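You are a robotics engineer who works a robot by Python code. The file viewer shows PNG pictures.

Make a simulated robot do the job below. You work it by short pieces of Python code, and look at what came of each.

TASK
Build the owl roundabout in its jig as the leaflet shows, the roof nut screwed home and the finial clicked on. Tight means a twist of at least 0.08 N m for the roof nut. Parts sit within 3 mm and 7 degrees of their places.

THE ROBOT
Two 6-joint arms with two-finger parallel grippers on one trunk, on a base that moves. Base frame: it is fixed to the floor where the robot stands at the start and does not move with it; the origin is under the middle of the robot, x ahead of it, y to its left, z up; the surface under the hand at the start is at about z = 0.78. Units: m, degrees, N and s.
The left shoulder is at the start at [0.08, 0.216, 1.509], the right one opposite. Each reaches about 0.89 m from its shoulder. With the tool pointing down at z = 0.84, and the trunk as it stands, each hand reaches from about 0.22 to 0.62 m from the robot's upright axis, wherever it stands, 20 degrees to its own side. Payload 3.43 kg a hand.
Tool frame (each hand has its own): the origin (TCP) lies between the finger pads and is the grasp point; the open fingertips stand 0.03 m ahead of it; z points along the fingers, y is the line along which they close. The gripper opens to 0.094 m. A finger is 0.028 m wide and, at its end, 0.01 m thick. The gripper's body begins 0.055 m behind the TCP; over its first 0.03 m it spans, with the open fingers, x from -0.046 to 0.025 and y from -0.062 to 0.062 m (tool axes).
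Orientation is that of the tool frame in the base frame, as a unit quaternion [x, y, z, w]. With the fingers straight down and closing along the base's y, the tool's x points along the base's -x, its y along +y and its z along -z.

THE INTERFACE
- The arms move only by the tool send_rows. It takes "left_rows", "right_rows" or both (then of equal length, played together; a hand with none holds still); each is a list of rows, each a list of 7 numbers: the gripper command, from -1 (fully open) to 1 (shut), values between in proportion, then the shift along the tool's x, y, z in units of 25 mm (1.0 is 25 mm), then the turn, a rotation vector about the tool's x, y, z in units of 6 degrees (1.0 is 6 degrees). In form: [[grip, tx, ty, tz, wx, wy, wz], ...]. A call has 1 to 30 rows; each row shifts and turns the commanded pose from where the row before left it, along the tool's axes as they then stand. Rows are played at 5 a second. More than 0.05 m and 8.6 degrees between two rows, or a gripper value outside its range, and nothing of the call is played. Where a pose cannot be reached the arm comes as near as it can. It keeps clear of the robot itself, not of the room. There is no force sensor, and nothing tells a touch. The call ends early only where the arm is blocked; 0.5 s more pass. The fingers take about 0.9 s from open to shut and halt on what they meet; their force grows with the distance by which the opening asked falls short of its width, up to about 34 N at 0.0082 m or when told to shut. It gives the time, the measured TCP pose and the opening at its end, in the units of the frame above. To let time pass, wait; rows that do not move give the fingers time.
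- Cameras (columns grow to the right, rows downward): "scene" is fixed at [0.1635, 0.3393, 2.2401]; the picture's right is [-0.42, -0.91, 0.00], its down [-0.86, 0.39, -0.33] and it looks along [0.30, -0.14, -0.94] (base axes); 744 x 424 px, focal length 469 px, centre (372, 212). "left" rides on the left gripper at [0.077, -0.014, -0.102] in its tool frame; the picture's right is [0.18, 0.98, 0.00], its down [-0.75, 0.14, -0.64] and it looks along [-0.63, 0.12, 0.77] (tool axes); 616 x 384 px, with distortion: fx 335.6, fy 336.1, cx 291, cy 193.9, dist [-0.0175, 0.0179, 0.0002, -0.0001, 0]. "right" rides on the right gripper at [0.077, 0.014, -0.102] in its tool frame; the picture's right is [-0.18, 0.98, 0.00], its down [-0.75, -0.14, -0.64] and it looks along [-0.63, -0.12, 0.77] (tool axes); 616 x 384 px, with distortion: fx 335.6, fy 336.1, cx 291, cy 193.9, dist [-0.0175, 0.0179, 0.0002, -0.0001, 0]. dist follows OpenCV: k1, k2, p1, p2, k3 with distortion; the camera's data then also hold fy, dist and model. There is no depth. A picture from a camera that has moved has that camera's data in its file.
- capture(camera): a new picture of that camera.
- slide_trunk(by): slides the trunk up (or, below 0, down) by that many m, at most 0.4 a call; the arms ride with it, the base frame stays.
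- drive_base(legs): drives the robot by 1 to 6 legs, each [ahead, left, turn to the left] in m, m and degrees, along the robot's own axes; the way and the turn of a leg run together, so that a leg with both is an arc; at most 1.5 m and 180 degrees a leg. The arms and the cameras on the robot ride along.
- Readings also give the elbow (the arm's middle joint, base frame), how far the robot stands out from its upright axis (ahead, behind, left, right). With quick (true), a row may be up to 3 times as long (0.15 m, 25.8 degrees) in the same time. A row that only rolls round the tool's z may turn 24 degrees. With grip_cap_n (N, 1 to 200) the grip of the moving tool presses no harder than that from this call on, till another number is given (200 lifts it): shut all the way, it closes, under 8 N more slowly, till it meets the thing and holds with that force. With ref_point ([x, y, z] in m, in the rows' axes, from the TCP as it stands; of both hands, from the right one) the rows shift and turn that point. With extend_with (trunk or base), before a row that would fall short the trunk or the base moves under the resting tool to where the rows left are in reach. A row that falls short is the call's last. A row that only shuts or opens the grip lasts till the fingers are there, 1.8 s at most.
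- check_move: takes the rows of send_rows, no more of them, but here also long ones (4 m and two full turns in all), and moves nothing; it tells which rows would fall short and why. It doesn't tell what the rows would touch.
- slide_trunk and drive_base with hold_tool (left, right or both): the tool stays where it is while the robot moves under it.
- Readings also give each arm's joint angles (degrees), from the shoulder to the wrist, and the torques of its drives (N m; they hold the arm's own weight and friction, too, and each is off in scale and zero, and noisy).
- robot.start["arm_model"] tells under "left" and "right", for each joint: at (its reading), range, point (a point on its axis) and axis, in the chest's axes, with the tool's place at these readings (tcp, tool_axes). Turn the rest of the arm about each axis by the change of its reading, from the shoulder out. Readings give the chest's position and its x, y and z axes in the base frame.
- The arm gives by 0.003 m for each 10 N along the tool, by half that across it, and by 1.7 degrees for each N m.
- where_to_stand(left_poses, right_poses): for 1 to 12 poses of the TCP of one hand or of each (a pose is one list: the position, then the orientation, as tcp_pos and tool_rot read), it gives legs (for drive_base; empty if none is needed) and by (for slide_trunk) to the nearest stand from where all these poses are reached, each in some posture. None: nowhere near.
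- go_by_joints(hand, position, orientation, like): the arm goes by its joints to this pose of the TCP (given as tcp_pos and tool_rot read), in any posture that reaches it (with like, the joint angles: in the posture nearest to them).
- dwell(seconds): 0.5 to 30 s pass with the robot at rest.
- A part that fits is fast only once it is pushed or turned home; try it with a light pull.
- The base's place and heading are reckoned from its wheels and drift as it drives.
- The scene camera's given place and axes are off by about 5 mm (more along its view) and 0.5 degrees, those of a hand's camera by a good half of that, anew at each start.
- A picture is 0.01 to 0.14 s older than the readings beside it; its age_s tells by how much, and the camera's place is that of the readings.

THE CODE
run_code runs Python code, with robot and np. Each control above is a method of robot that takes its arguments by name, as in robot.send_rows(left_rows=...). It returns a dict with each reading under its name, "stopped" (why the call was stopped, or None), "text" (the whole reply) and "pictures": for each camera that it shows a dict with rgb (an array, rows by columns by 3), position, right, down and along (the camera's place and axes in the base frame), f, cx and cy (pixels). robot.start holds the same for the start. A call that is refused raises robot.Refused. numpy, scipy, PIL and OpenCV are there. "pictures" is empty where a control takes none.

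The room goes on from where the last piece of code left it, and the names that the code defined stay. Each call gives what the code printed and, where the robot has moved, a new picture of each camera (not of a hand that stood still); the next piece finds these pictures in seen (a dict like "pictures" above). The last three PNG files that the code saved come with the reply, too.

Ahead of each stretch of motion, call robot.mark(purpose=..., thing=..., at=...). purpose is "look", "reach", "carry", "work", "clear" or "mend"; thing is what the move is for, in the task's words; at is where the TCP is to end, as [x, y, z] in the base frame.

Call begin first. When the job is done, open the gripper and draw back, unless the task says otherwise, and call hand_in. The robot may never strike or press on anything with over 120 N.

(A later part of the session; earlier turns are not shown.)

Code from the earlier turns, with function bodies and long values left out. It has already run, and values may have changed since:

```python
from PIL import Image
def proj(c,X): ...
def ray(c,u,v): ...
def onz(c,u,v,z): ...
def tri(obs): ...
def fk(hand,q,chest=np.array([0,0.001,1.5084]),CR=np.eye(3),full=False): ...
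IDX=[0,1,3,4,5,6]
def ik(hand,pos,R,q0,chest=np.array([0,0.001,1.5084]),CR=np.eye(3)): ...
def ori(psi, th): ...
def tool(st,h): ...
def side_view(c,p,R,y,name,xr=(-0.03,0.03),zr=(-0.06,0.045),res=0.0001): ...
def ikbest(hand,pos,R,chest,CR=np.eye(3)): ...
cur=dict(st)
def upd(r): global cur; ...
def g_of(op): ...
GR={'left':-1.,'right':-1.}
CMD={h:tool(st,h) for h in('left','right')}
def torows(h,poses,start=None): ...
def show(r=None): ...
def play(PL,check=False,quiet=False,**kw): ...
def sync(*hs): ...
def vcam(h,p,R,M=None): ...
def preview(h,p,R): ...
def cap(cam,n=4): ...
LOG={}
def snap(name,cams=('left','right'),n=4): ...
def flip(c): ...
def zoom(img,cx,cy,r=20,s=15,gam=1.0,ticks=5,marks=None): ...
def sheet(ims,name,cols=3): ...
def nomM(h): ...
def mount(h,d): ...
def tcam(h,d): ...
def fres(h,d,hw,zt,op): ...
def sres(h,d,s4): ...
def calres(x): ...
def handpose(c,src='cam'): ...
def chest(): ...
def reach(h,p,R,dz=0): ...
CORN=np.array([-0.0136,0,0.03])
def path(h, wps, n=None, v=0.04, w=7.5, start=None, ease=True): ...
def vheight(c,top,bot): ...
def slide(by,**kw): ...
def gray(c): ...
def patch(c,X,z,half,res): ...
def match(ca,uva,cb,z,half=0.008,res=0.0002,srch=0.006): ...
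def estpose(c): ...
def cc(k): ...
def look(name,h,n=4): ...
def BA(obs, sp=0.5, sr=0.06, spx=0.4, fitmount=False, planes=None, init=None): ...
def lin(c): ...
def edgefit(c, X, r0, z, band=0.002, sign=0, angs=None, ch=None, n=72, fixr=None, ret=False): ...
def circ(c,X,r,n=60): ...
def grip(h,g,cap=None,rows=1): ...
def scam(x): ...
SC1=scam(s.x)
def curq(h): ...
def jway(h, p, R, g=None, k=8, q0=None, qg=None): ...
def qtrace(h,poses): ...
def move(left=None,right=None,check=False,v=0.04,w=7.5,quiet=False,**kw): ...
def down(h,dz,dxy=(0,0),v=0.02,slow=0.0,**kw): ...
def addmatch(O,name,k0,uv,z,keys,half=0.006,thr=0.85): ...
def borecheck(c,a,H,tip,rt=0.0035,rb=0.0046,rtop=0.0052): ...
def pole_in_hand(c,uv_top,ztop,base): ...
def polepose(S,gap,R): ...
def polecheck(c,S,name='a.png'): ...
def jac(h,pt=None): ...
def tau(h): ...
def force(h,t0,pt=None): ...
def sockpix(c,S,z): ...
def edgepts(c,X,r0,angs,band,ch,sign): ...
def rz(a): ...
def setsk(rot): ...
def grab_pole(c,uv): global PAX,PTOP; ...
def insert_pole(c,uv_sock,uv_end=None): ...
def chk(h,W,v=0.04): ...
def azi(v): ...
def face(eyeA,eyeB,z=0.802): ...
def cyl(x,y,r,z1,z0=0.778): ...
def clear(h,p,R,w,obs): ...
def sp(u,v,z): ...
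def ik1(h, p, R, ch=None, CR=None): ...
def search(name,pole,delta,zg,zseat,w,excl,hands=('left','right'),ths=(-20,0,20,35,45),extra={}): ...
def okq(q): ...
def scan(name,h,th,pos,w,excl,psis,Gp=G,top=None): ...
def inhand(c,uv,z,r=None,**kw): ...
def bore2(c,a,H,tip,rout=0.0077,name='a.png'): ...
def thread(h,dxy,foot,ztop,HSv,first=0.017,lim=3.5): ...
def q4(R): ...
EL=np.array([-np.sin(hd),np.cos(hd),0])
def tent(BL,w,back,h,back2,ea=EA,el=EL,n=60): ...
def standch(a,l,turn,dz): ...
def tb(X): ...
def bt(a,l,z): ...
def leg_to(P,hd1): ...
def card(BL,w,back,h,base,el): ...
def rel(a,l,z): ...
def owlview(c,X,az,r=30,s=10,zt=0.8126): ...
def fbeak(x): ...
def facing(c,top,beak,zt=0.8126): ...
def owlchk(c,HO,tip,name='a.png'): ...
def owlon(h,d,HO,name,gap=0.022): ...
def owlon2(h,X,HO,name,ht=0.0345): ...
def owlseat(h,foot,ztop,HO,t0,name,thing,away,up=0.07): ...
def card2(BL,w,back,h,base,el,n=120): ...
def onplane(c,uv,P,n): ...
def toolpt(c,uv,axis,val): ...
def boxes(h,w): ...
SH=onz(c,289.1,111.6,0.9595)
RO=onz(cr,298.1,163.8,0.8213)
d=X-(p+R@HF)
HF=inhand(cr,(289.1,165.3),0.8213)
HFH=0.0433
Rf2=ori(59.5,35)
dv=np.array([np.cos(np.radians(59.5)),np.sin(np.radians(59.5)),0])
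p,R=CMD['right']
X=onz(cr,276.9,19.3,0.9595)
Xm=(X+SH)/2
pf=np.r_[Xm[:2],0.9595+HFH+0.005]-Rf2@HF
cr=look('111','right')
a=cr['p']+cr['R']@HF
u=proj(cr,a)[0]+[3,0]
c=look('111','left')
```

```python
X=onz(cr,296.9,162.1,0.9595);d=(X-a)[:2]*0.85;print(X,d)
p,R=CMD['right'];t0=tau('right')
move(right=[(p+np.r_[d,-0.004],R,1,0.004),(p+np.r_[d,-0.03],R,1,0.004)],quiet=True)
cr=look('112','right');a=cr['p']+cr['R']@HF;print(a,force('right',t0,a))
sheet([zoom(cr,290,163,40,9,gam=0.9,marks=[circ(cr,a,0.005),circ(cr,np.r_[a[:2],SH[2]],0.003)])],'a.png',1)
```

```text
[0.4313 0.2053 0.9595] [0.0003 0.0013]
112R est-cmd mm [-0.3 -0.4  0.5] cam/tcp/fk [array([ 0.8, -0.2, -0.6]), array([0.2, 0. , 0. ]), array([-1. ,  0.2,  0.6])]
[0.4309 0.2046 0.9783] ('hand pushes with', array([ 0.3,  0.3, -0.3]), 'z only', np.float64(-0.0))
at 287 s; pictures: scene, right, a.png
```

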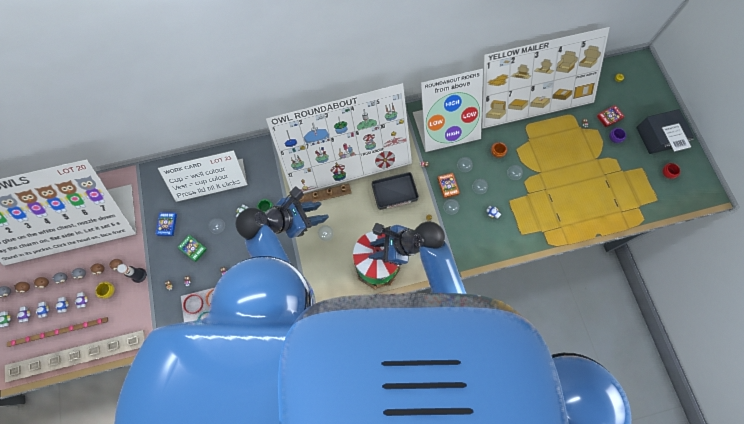

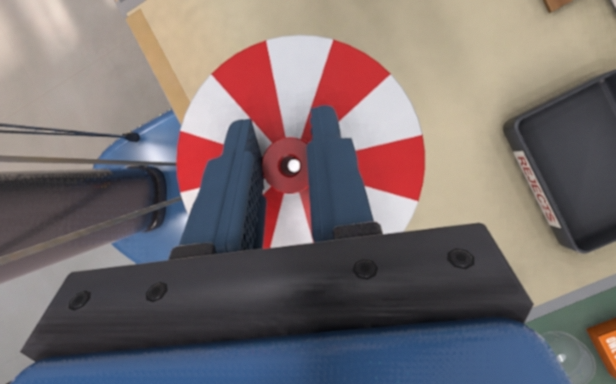

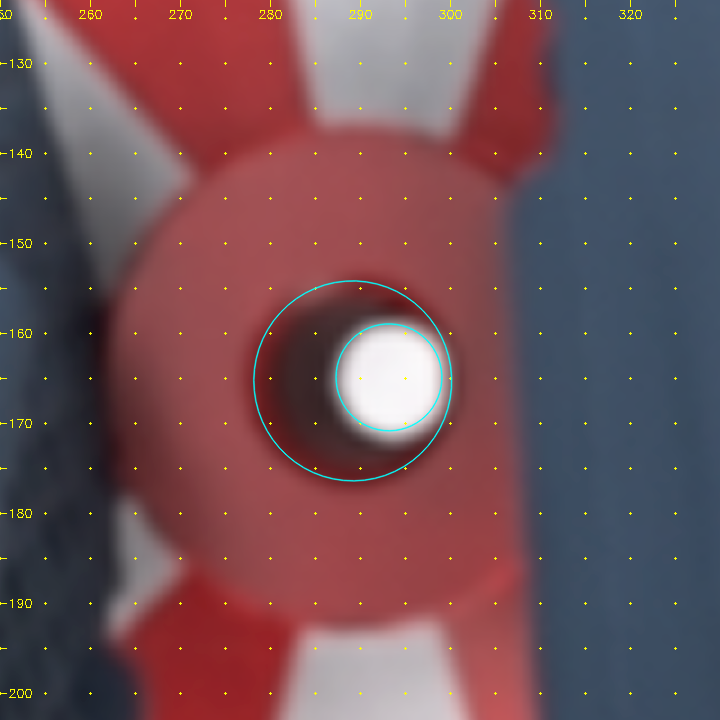

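```python
p,R=CMD['right'];ztop=(p+R@HF)[2]
for z,v in((0.9565,0.008),(0.950,0.004),(0.9465,0.003)):
    move(right=[(p+[0,0,z-ztop],R,1,v)],quiet=True)
    f=force('right',t0,p+R@HF);print(z,f,(np.array(cur['right_tcp_pos'])+R@HF).round(4))
    if f[3]<-1.5: break
cr=look('113','right');a=cr['p']+cr['R']@HF;print(a)
sheet([zoom(cr,290,163,40,9,gam=0.9,marks=[circ(cr,a,0.005),circ(cr,np.r_[a[:2],SH[2]],0.003)])],'a.png',1)
c=look('113','left');Image.fromarray(c['rgb'][0:230,340:616]).resize((1104,920),Image.BICUBIC).save('b.png')
```

```text
0.9565 ('hand pushes with', array([ 0.1,  0.4, -0.4]), 'z only', np.float64(-0.1)) [0.4307 0.205  0.9552]
0.95 ('hand pushes with', array([-1. , -0.9,  0.8]), 'z only', np.float64(-0.0)) [0.4288 0.2055 0.9492]
0.9465 ('hand pushes with', array([ 1.9,  2.4, -2.4]), 'z only', np.float64(-0.4)) [0.431  0.205  0.9487]
113R est-cmd mm [0.3 0.5 1.8] cam/tcp/fk [array([ 1.9, -0.2, -0.4]), array([-0.2, -0.2,  0.3]), array([-1.7,  0.4,  0. ])]
[0.4311 0.2052 0.9483]
113L est-cmd mm [-0.3 -0.2  0.2] cam/tcp/fk [array([ 0.8, -1.1, -0.2]), array([-0.6,  0.6, -0.1]), array([-0.3,  0.5,  0.3])]
at 289 s; pictures: scene, right, a.png, b.png
```

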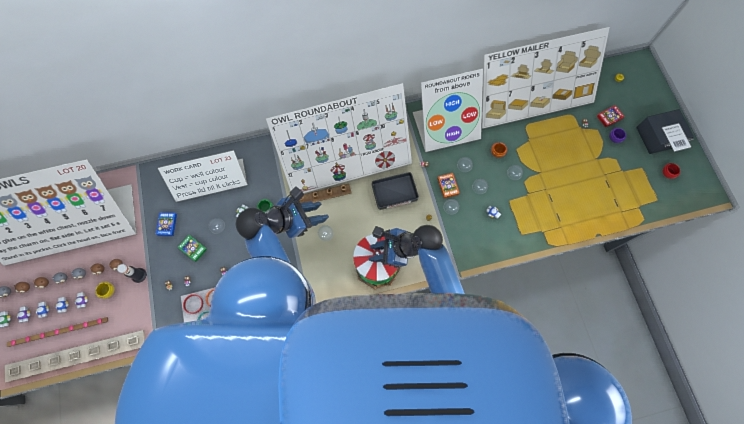

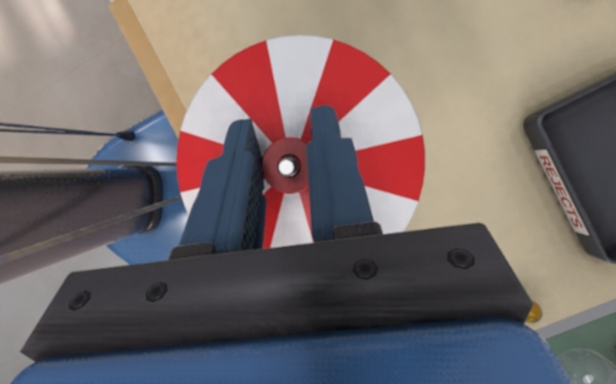

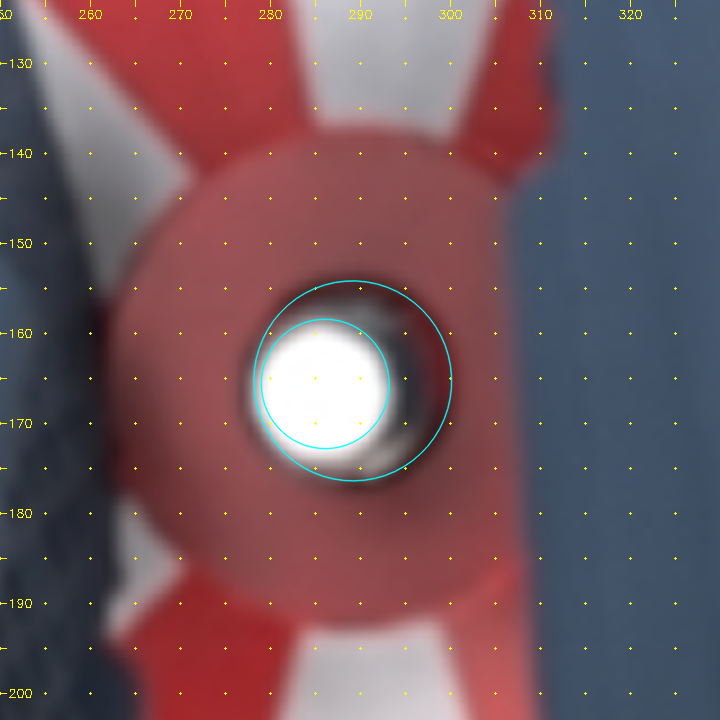

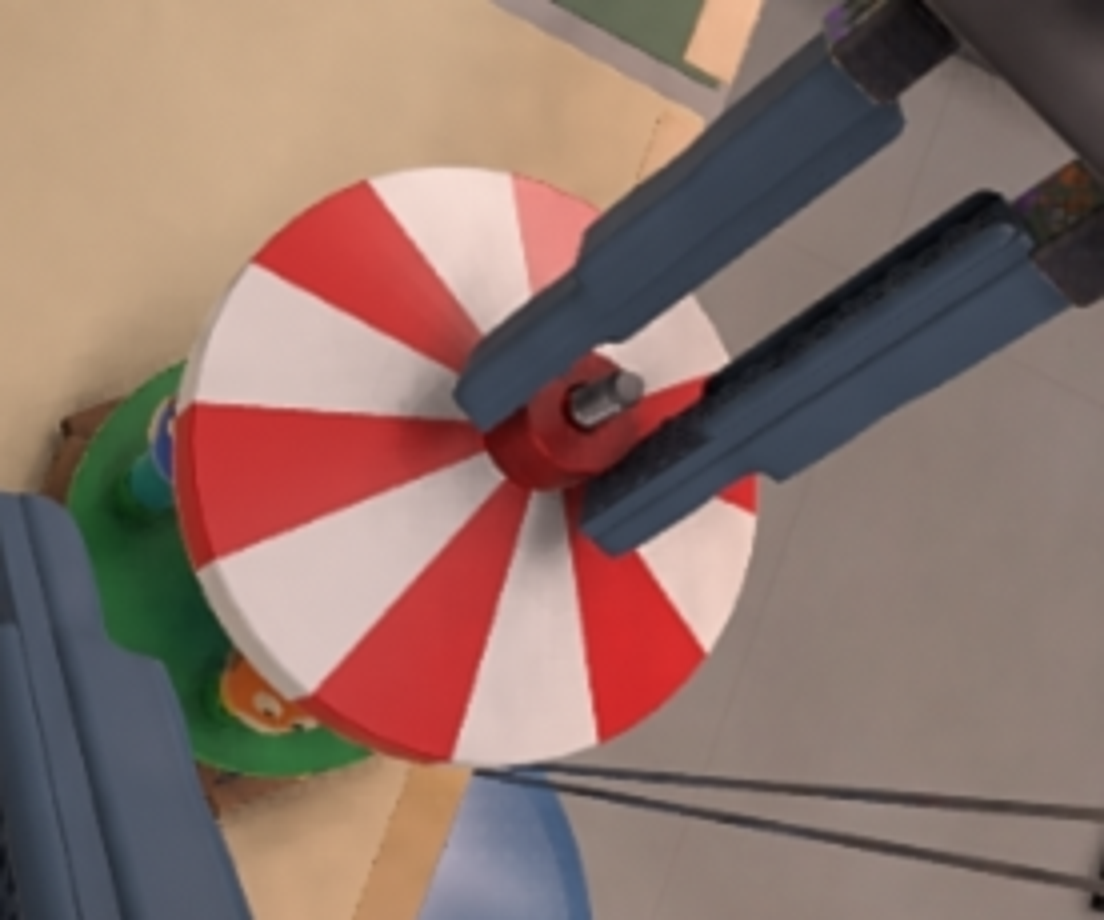

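```python
c113=c
p,R=CMD['right']
robot.mark(purpose='clear',thing='roof',at=list(p-0.04*dv+[0,0,0.06]))
grip('right',g_of(0.042))
move(right=[(p+[0,0,0.02]-0.004*dv,R,GR['right'],0.014),(p+[0,0,0.06]-0.04*dv,R,GR['right'],0.03)],quiet=True)
cr=look('114','right');c=look('114','left');c114r=cr;c114=c
sheet([zoom(c113,484,103,26,14),zoom(c,484,103,26,14,marks=[proj(c,np.array([SH,np.r_[SH[:2],0.9485]]))])],'a.png',2)
Image.fromarray(cr['rgb']).resize((1232,768),Image.BICUBIC).save('b.png')
```

```text
left tcp [0.5788 0.3212 1.0595] err mm [-0.3  0.8 -0.2] deg [0.05 0.06 0.03] open 0.0312 q [46.1, -12.1, 0.0, 120.3, 46.0, -101.3, 104.6] tau [1.15, 5.28, -1.03, 6.72, 1.02, 0.22, -0.2]
right tcp [0.4284 0.2001 0.9683] err mm [ 0.1 -0.1 -2.5] deg [0.08 0.06 0.02] open 0.042 q [-37.2, 2.4, 0.0, 93.2, 32.0, -81.1, 113.6] tau [-1.2, 10.49, -0.19, 6.93, 0.67, 0.44, -0.15]
t 290.3 stopped None chest [0.0876, 0.3496, 1.5029] base [0.0896, 0.3496, -43.2]
114R est-cmd mm [-0.2 -0.7 -0.3] cam/tcp/fk [array([ 0.7, -1.2,  0. ]), array([-0.3,  0.9, -0.2]), array([-0.4,  0.4,  0.2])]
114L est-cmd mm [ 0.3  0.2 -0.1] cam/tcp/fk [array([ 0.8, -1.1, -0.2]), array([-0.6,  0.6, -0.1]), array([-0.2,  0.5,  0.3])]
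at 292 s; pictures: scene, right, a.png, b.png
```

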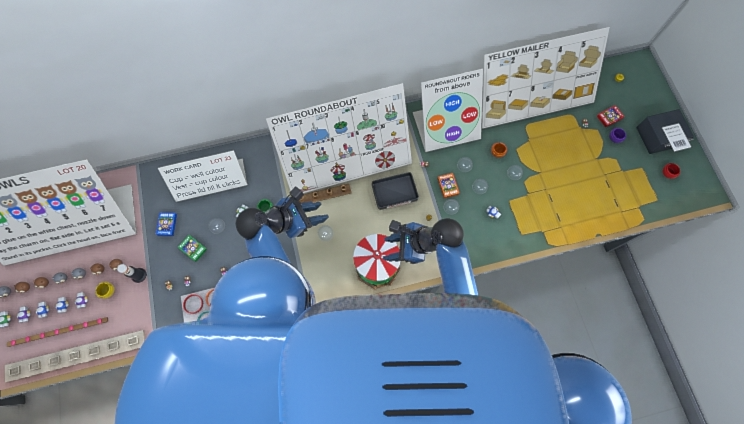

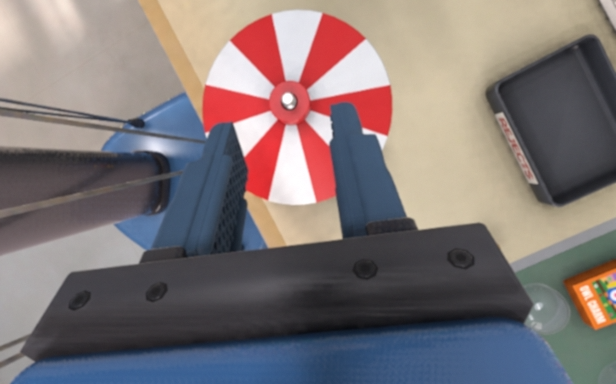

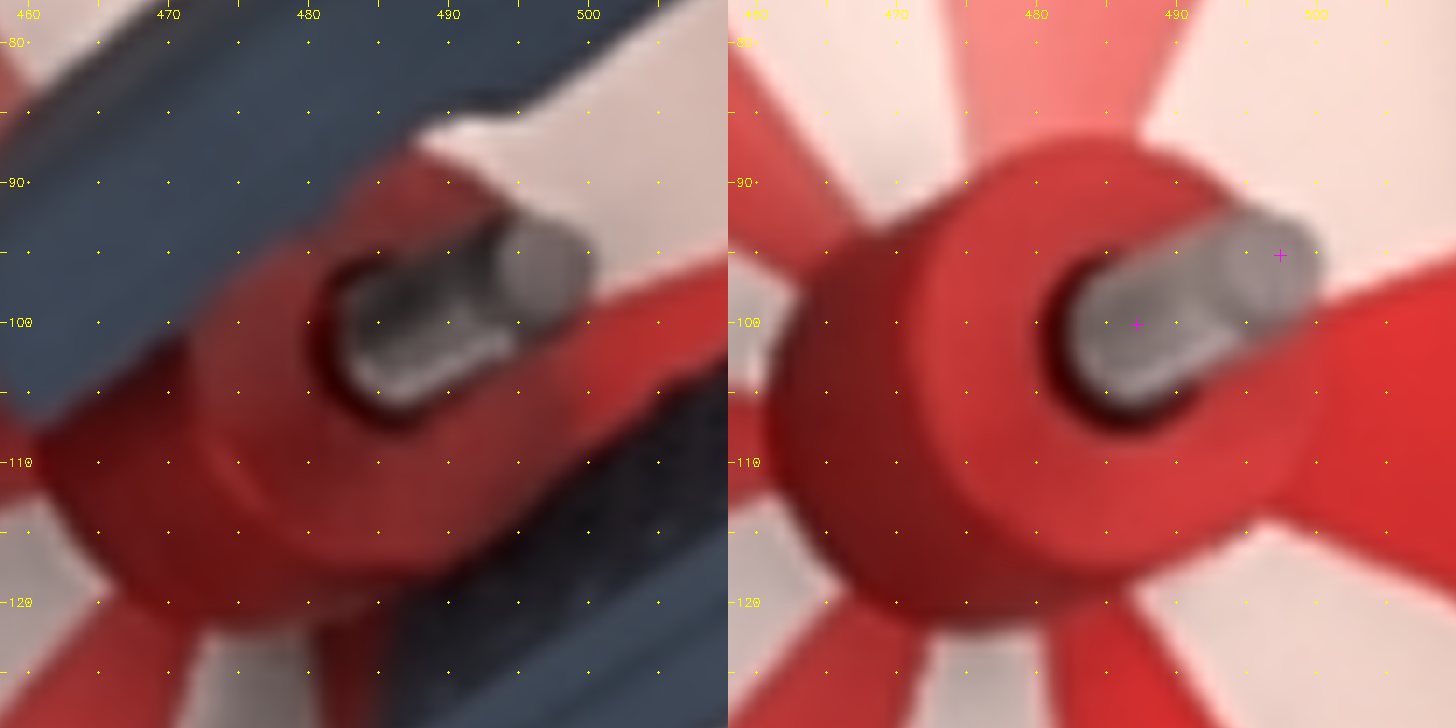

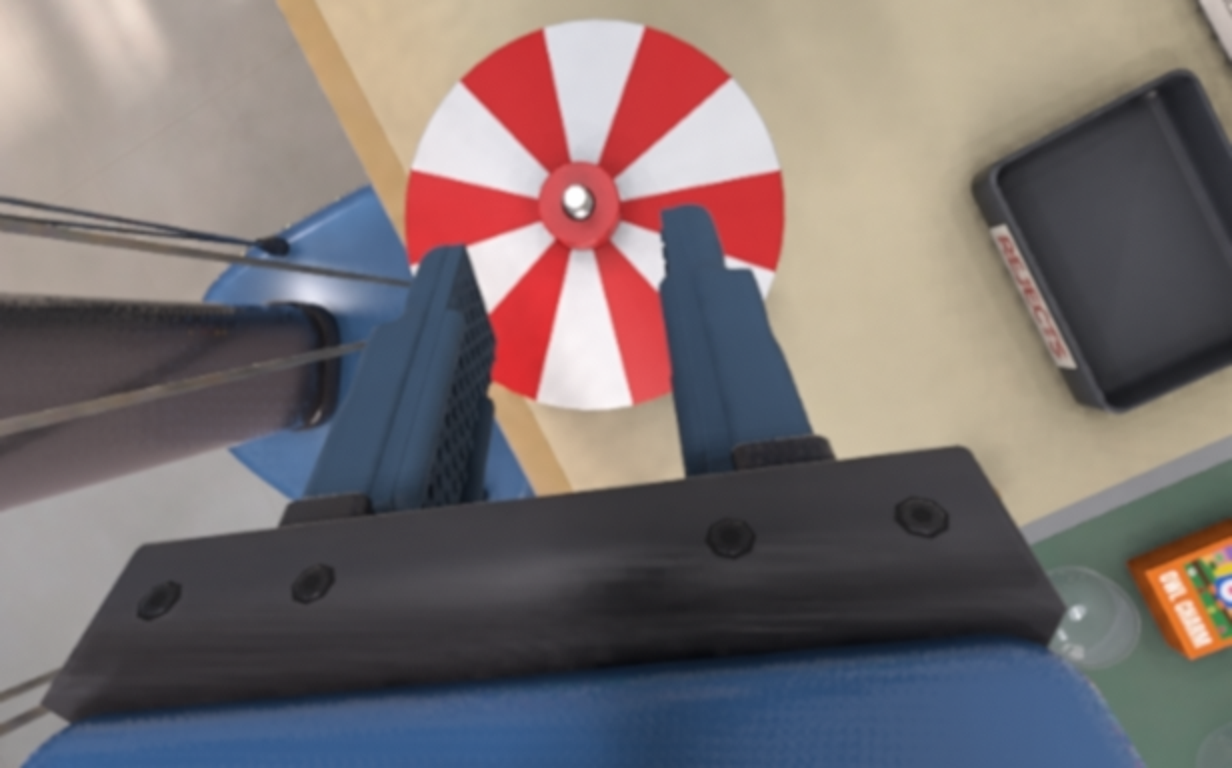

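```python
snap('115',('scene',),6)
sc=dict(SC1);sc['rgb']=LOG['115S']['rgb']
Image.fromarray(sc['rgb'][10:250,480:744]).resize((1320,1200),Image.BICUBIC).save('a.png')
sheet([zoom(sc,620,77,10,30,gam=0.9)],'b.png',1)
for n,uv,z in(('nut',(620,77),0.79),('mailer leaflet BR',(595,102),0.778),('bench far right',(651,46),0.778),('bench near right',(735,206),0.778),('wall foot',(619,250),0.0),('wall foot2',(703,424),0.0),('printer',(663,130),0.85),('redbox',(611,116),0.795),('cup',(618,136),0.81)):
    print(n,tb(onz(sc,*uv,z)))
P=onz(sc,595,102,0.778);print('leaflet top right',tb(onplane(sc,(609,27),P,EL)))
```

```text
nut [ 0.784 -1.129  0.79 ]
mailer leaflet BR [ 0.718 -1.007  0.778]
bench far right [ 0.884 -1.307  0.778]
bench near right [ 0.231 -1.288  0.778]
wall foot [ 0.277 -1.308  0.   ]
wall foot2 [-0.537 -1.326  0.   ]
printer [ 0.526 -1.131  0.85 ]
redbox [ 0.643 -1.026  0.795]
cup [ 0.559 -1.006  0.81 ]
leaflet top right [ 0.855 -1.007  1.008]
at 292 s; pictures: a.png, b.png
```

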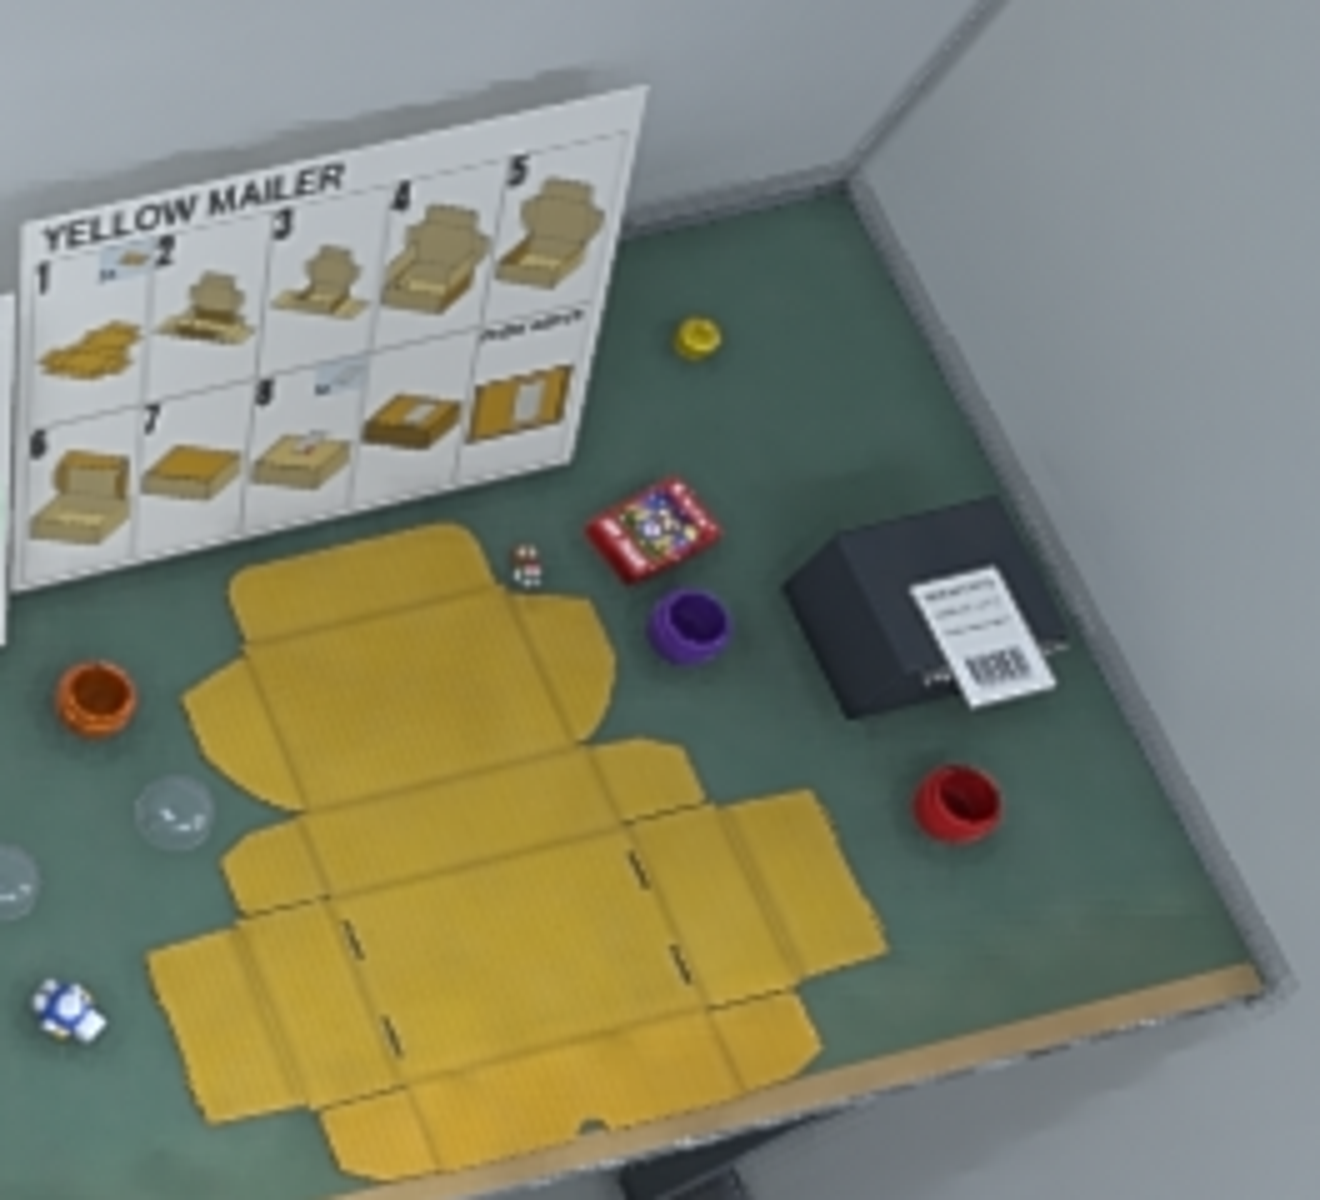

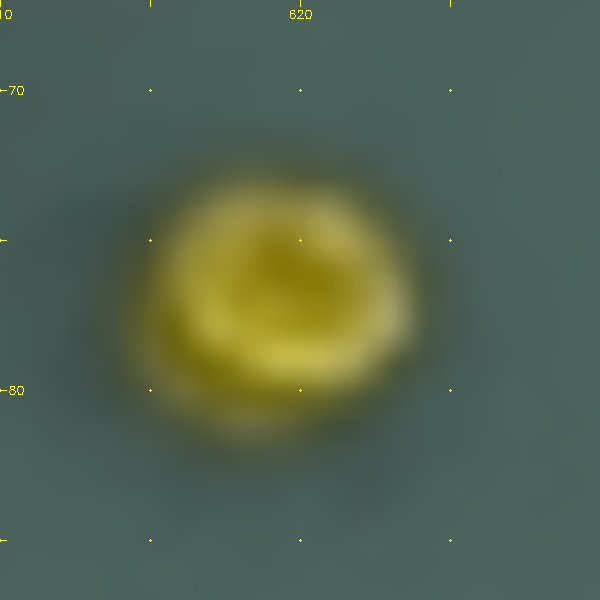

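```python
c72=cc('72L');print('dark patch on floor',[tb(onz(c72,*uv,0.0)) for uv in((577,93),(578,148),(616,100))],cur['stands out'])
NU=onz(sc,619.6,76.7,0.795);print(tb(NU))
Rv=ori(170,0)
for st in((0.0,-0.82,35,-0.17),(0.01,-0.82,35,-0.2),(0.02,-0.82,35,-0.17),(0.02,-0.84,30,-0.2),(0.02,-0.82,40,-0.15)):
    ch,CR=standch(*st)
    print(st,[None if q is None else q[IDX].round().tolist() for q in(ik1('right',np.r_[NU[:2],z],Rv,ch,CR) for z in(0.812,0.90))])
Image.fromarray(c72['rgb'][40:220,436:616]).resize((900,900),Image.BICUBIC).save('a.png')
```

```text
dark patch on floor [array([-0.891, -0.733,  0.   ]), array([-0.888, -0.488,  0.   ]), array([-1.078, -0.737,  0.   ])] [0.443, 0.367, 0.478, 0.351]
[ 0.783 -1.124  0.795]
(0.0, -0.82, 35, -0.17) [[50.0, 52.0, 32.0, -0.0, -84.0, -16.0], [50.0, 50.0, 52.0, -0.0, -102.0, -16.0]]
(0.01, -0.82, 35, -0.2) [[51.0, 47.0, 47.0, -0.0, -94.0, -16.0], [51.0, 49.0, 59.0, -0.0, -108.0, -16.0]]
(0.02, -0.82, 35, -0.17) [[51.0, 45.0, 45.0, -0.0, -91.0, -17.0], [51.0, 46.0, 60.0, -0.0, -106.0, -17.0]]
(0.02, -0.84, 30, -0.2) [[42.0, 46.0, 50.0, -0.0, -96.0, -13.0], [42.0, 48.0, 62.0, -0.0, -110.0, -13.0]]
(0.02, -0.82, 40, -0.15) [[58.0, 44.0, 43.0, -0.0, -88.0, -18.0], [58.0, 44.0, 60.0, -0.0, -104.0, -18.0]]
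at 292 s; pictures: a.png
```

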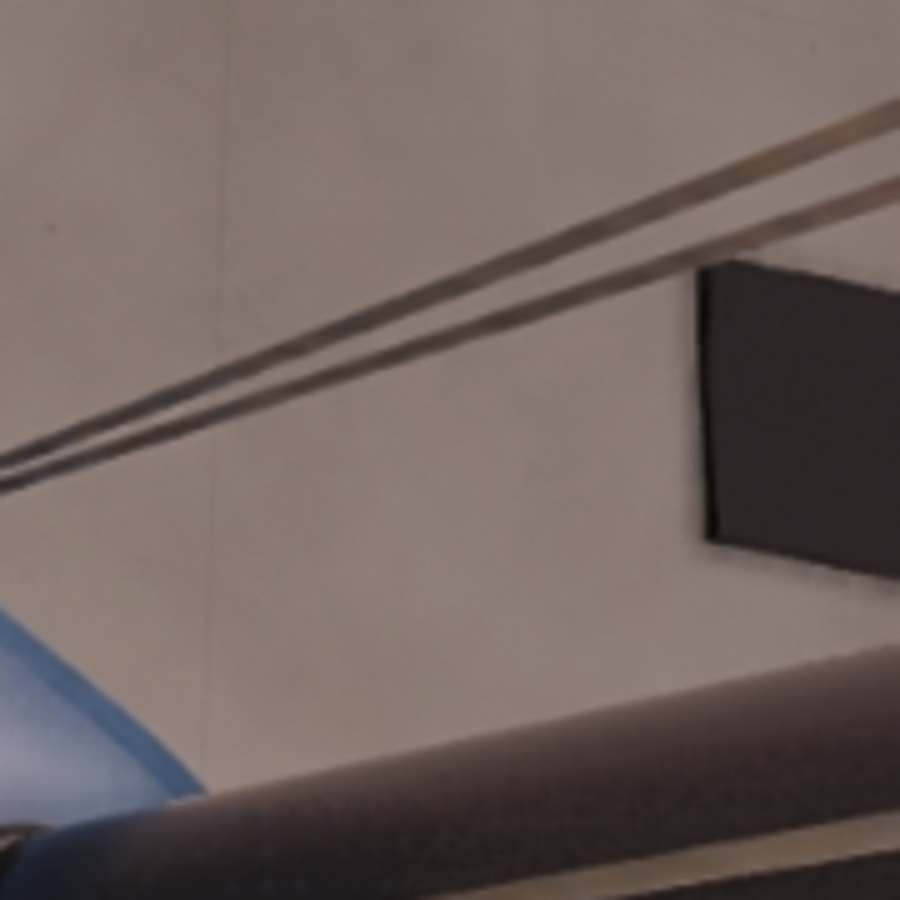

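```python
X,e=tri([(c72,576,93.5),(cc('76L'),580.5,95),(cc('65R'),7,294)]);print(tb(X),e)
X2,e2=tri([(c72,577.5,148),(cc('76L'),582,155),(cc('74L'),590,163)]);print(tb(X2),e2)
def legs_to(pts):
    x,y,h0=cur['robot x, y, heading'];out=[]
    for P,hd1 in pts:
        t=hd1-h0;a=np.radians(h0+t/2);d=np.array(P[:2])-[x,y]
        out.append([float(d@[np.cos(a),np.sin(a)]),float(d@[-np.sin(a),np.cos(a)]),float(t)]);x,y,h0=P[0],P[1],hd1
    return out
lg=legs_to([(bt(-0.045,-0.44,0),-9.0),(bt(0.018,-0.83,0),24.5)]);print(lg)
```

```text
[-0.223 -0.32   0.582] [array([ 1.7, -6.1]), array([-0.8,  6.6]), array([ 1.2, -0.1])]
[-0.958 -0.52  -0.063] [array([-0., -0.]), array([-0.5,  0.5]), array([ 0.5, -0.5])]
[[0.0858152287403135, -0.41762238281375, 34.2], [-0.05957784803074979, -0.39053742461385804, 33.5]]
at 292 s; pictures: none, as the robot has not moved
```

```python
robot.mark(purpose='reach',thing='roof nut',at=list(np.r_[NU[:2],0.815]))
r=upd(robot.drive_base(legs=lg));print(r['stopped']);sync();show()
cr=look('116','right');c=look('116','left')
Image.fromarray(cr['rgb']).resize((1232,768),Image.BICUBIC).save('a.png')
print(tb(cr['p']),tb(c['p']),cur['stands out'])
```

```text
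None
left tcp [ 0.1852 -0.0126  1.0592] err mm [0. 0. 0.] deg [0. 0. 0.] open 0.0312 q [46.1, -12.1, 0.0, 120.3, 46.0, -101.3, 104.6] tau [1.02, 5.53, -1.33, 6.17, 1.11, 0.05, -0.17]
right tcp [ 0.2689 -0.2289  1.0295] err mm [0. 0. 0.] deg [0. 0. 0.] open 0.042 q [-31.3, 1.0, 0.0, 105.8, 33.1, -93.6, 114.8] tau [-1.36, 10.21, -0.28, 6.92, 0.56, 0.29, -0.03]
t 297.0 stopped None chest [-0.0196, -0.4608, 1.5028] base [-0.0179, -0.4622, 25.7]
116R est-cmd mm [-0.2 -0.1  0.3] cam/tcp/fk [array([0.6, 0.5, 0.6]), array([ 0.2,  0.1, -0.3]), array([-0.8, -0.5, -0.3])]
116L est-cmd mm [-0.3 -0.3  0.5] cam/tcp/fk [array([0.5, 0. , 1. ]), array([ 0.3,  0.3, -0.5]), array([-0.8, -0.3, -0.5])]
[ 0.265 -0.553  1.03 ] [ 0.145 -0.355  1.06 ] [0.444, 0.399, 0.48, 0.374]
at 297 s; pictures: scene, right, left, a.png
```

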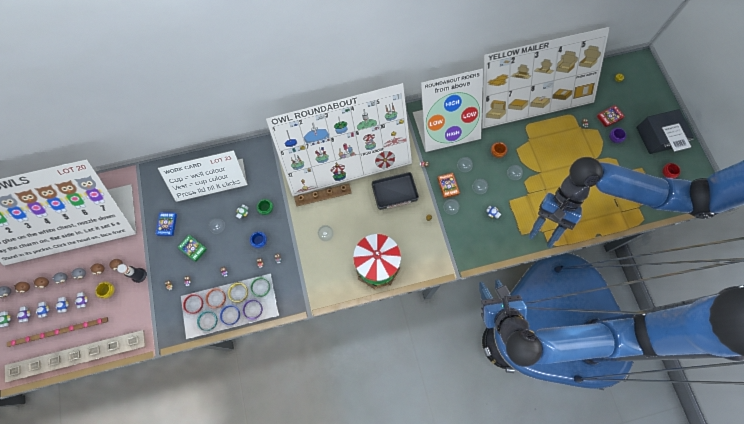

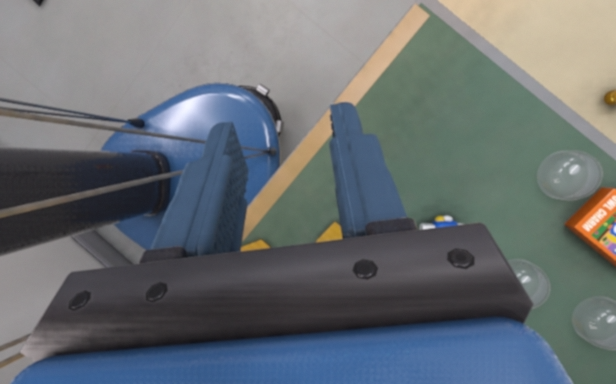

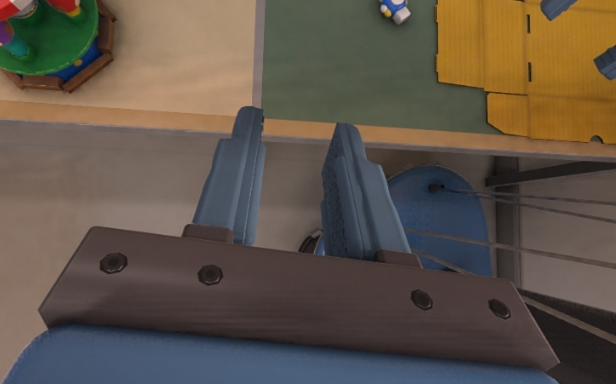

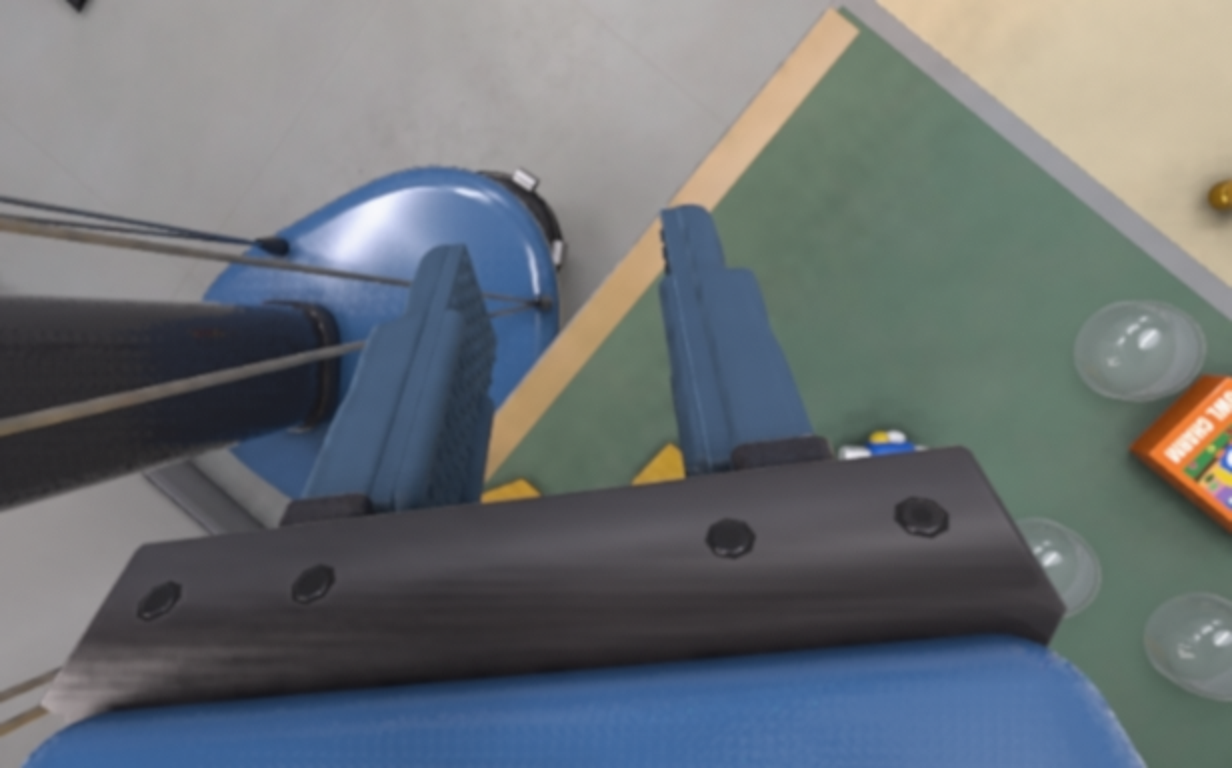

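```python
print('edge now',tb(onz(cr,418,3,0.778)),tb(onz(cr,282,164,0.778)),tb(onz(c,5,117,0.778)),tb(onz(c,610,161,0.778)),'mat line',tb(onz(c,266,5,0.778)),tb(onz(c,265,105,0.778)))
c89=cc('89R');print('before: edge',tb(onz(c89,100,2,0.778)),'mat line',tb(onz(c89,484,5,0.778)),tb(onz(c89,440,215,0.778)))
ppre=bt(0.735,-1.115,1.115)
W=jway('right',ppre,Rv,g=g_of(0.05),k=6,qg=[50,40,0,70,0,-105,-16])
for p,R,g in path('right',W,w=8.2)[::2]: print(tb(p),end=' ')
move(right=W,w=8.2,check=True)
```

```text
edge now [ 0.238 -0.352  0.778] [ 0.235 -0.573  0.778] [ 0.235 -0.063  0.778] [ 0.23  -0.848  0.778] mat line [ 0.403 -0.35   0.778] [ 0.272 -0.354  0.778]
before: edge [ 0.26  -0.529  0.778] mat line [ 0.305 -0.34   0.778] [ 0.491 -0.34   0.778]
[ 0.284 -0.555  1.03 ] [ 0.361 -0.562  1.03 ] [ 0.434 -0.582  1.032] [ 0.504 -0.612  1.036] [ 0.565 -0.658  1.042] [ 0.623 -0.707  1.049] [ 0.664 -0.771  1.058] [ 0.702 -0.837  1.067] [ 0.723 -0.91   1.079] [ 0.738 -0.983  1.091] [ 0.736 -1.058  1.105] [ 0.735 -1.115  1.115] 23 rows: every row is in reach
right [ 0.287 -0.234  1.03 ] [-29.   2.   0. 105.  32. -95. 111.] 0.0
right [ 0.324 -0.244  1.03 ] [-25.   3.   0. 104.  31. -96. 105.] 0.0
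right [ 0.361 -0.255  1.03 ] [-21.   5.   0. 103.  29. -97.  98.] 0.0
right [ 0.397 -0.267  1.031] [-17.   7.   0. 101.  27. -97.  92.] 0.0
right [ 0.429 -0.287  1.032] [-12.   8.   0. 100.  26. -99.  86.] 0.0
right [ 0.462 -0.308  1.034] [  -8.   10.    0.   99.   24. -100.   79.] 0.0
right [ 0.494 -0.329  1.036] [  -5.   12.    0.   97.   23. -100.   73.] 0.0
right [ 0.521 -0.355  1.039] [  -1.   13.    0.   96.   21. -101.   67.] 0.0
right [ 0.545 -0.385  1.042] [   3.   15.    0.   95.   20. -103.   61.] 0.0
right [ 0.57  -0.414  1.045] [   7.   16.    0.   94.   18. -103.   55.] 0.0
right [ 0.594 -0.443  1.049] [  11.   18.    0.   92.   17. -104.   49.] 0.0
right [ 0.608 -0.479  1.053] [  15.   19.    0.   92.   15. -105.   43.] 0.0
right [ 0.623 -0.514  1.058] [  18.   21.    0.   90.   14. -106.   37.] 0.0
right [ 0.638 -0.549  1.062] [  22.   22.    0.   89.   12. -107.   31.] 0.0
right [ 0.649 -0.585  1.067] [  26.   24.    0.   87.   11. -107.   25.] 0.0
right [ 0.653 -0.622  1.073] [  29.   25.    0.   87.    9. -109.   20.] 0.0
right [ 0.656 -0.66   1.079] [  33.   27.    0.   86.    8. -110.   14.] 0.0
right [ 0.66  -0.698  1.085] [  36.   28.    0.   84.    6. -110.    8.] 0.0
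right [ 0.659 -0.735  1.091] [  40.   30.    0.   83.    5. -111.    3.] 0.0
right [ 0.651 -0.772  1.098] [  44.   31.    0.   82.    4. -112.   -3.] 0.0
right [ 0.644 -0.809  1.105] [  47.   32.    0.   81.    2. -113.   -8.] 0.0
right [ 0.636 -0.846  1.112] [  51.   34.    0.   79.    1. -113.  -14.] 0.0
right [ 0.632 -0.865  1.115] [  52.   35.    0.   78.    0. -113.  -17.] 0.0
at 297 s; pictures: scene
```

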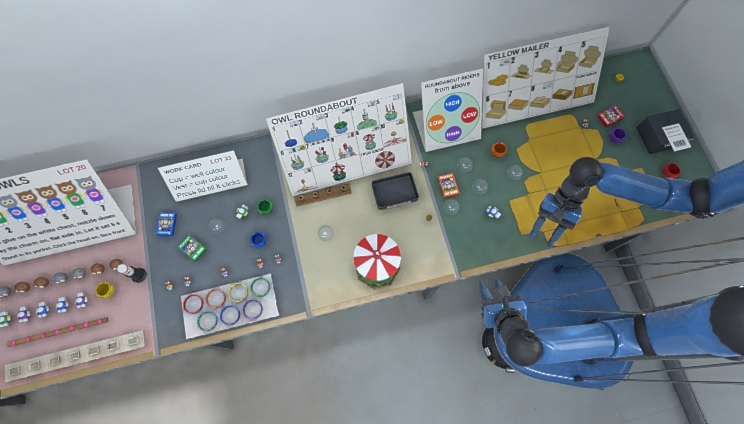

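```python
NU=bt(0.757,-1.137,0.795)
ppre=bt(0.725,-1.132,1.085)
W=[(bt(0.50,-0.72,1.05),ori(140,22),g_of(0.05)),(bt(0.66,-0.97,1.075),ori(160,7)),(ppre,Rv)]
move(right=W,w=8.2,quiet=True)
cr=look('117','right')
u=proj(cr,NU)[0];print(u)
Image.fromarray(cr['rgb']).resize((1232,768),Image.BICUBIC).save('a.png')
sheet([zoom(cr,*u,40,10,marks=[u])],'b.png',1)
```

```text
21 rows: right hand would fall short: row 6, 7, 8, 9, 10, 11, 12, 13, 14, 15, 16 (row 6: joint 5 at its end (1 is at the shoulder); short by 0.02 m and 1.0 degrees; another posture of the arm reaches the last pose; with extend_with the robot looks for a place from which the rows are in reach)
right [ 0.282 -0.243  1.031] [-29.   1.   0. 106.  33. -96. 112.] 0.0
right [ 0.309 -0.27   1.034] [ -23.    1.    0.  107.   33. -101.  107.] 0.0
right [ 0.335 -0.297  1.036] [ -18.    2.    0.  108.   32. -106.  101.] 0.0
right [ 0.362 -0.324  1.039] [ -13.    2.    0.  108.   31. -110.   96.] 0.0
right [ 0.388 -0.351  1.042] [  -8.    4.    0.  107.   30. -114.   90.] 0.0
right [ 0.415 -0.378  1.044] [  -3.    5.    0.  107.   28. -115.   83.] 7.3
right [ 0.442 -0.405  1.047] [   1.    5.    0.  106.   25. -115.   77.] 16.6
right [ 0.468 -0.432  1.05 ] [   6.    7.    0.  104.   23. -115.   70.] 24.0
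right [ 0.484 -0.467  1.053] [  10.    7.    0.  105.   20. -115.   62.] 31.4
right [ 0.498 -0.502  1.056] [  14.    7.    0.  105.   17. -115.   54.] 37.0
right [ 0.513 -0.537  1.059] [  19.    7.    0.  105.   14. -115.   46.] 40.3
right [ 0.527 -0.572  1.063] [  23.    9.    0.  104.   11. -115.   38.] 41.4
right [ 0.542 -0.607  1.066] [  27.   11.    0.  103.    8. -115.   30.] 40.2
right [ 0.556 -0.642  1.069] [  31.   13.    0.  100.    5. -115.   22.] 36.9
right [ 0.571 -0.677  1.072] [  34.   16.    0.   97.    3. -115.   15.] 31.4
right [ 0.585 -0.712  1.075] [  38.   19.    0.   94.    1. -115.    8.] 24.0
right [ 0.593 -0.749  1.077] [  42.   22.    0.   91.    0. -115.    2.] 16.6
right [ 0.6   -0.786  1.08 ] [  46.   25.    0.   88.   -0. -115.   -5.] 7.7
right [ 0.608 -0.824  1.082] [  49.   28.    0.   84.   -0. -114.  -10.] 0.0
right [ 0.616 -0.861  1.084] [  53.   31.    0.   79.   -0. -111.  -16.] 0.0
right [ 0.62  -0.879  1.085] [  54.   33.    0.   76.    0. -109.  -19.] 0.0
Traceback (most recent call last):
  File "code180", line 4, in <module>
    move(right=W,w=8.2,quiet=True)
    ~~~~^^^^^^^^^^^^^^^^^^^^^^^^^^
  File "code30", line 28, in move
    raise RuntimeError('would fall short')
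RuntimeError: would fall short
at 297 s; pictures: scene
```

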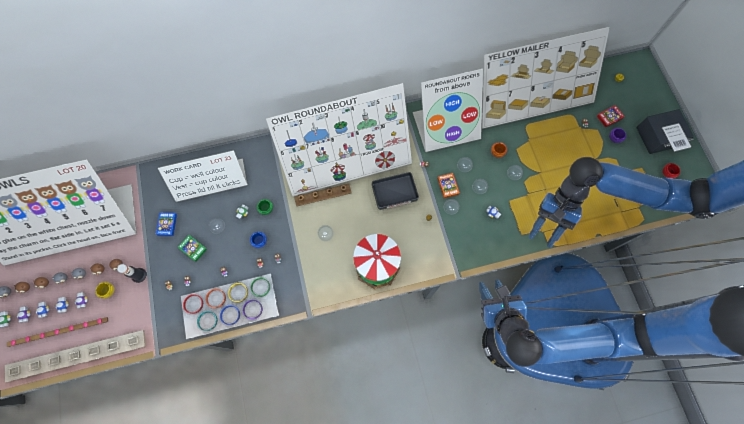

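```python
W=jway('right',ppre,Rv,g=g_of(0.05),k=6,qg=[54,33,0,76,0,-109,-19])
move(right=W,w=8.2,quiet=True)
cr=look('117','right')
u=proj(cr,NU)[0];print(u)
Image.fromarray(cr['rgb']).resize((1232,768),Image.BICUBIC).save('a.png')
sheet([zoom(cr,*u,40,10,marks=[u])],'b.png',1)
```

```text
117R est-cmd mm [ 2.3 -1.9  1.7] cam/tcp/fk [array([ 0.4,  1. , -0. ]), array([-0. , -0.3,  0.1]), array([-0.3, -0.7, -0. ])]
[290.5403  40.0507]
at 303 s; pictures: scene, right, a.png, b.png
```

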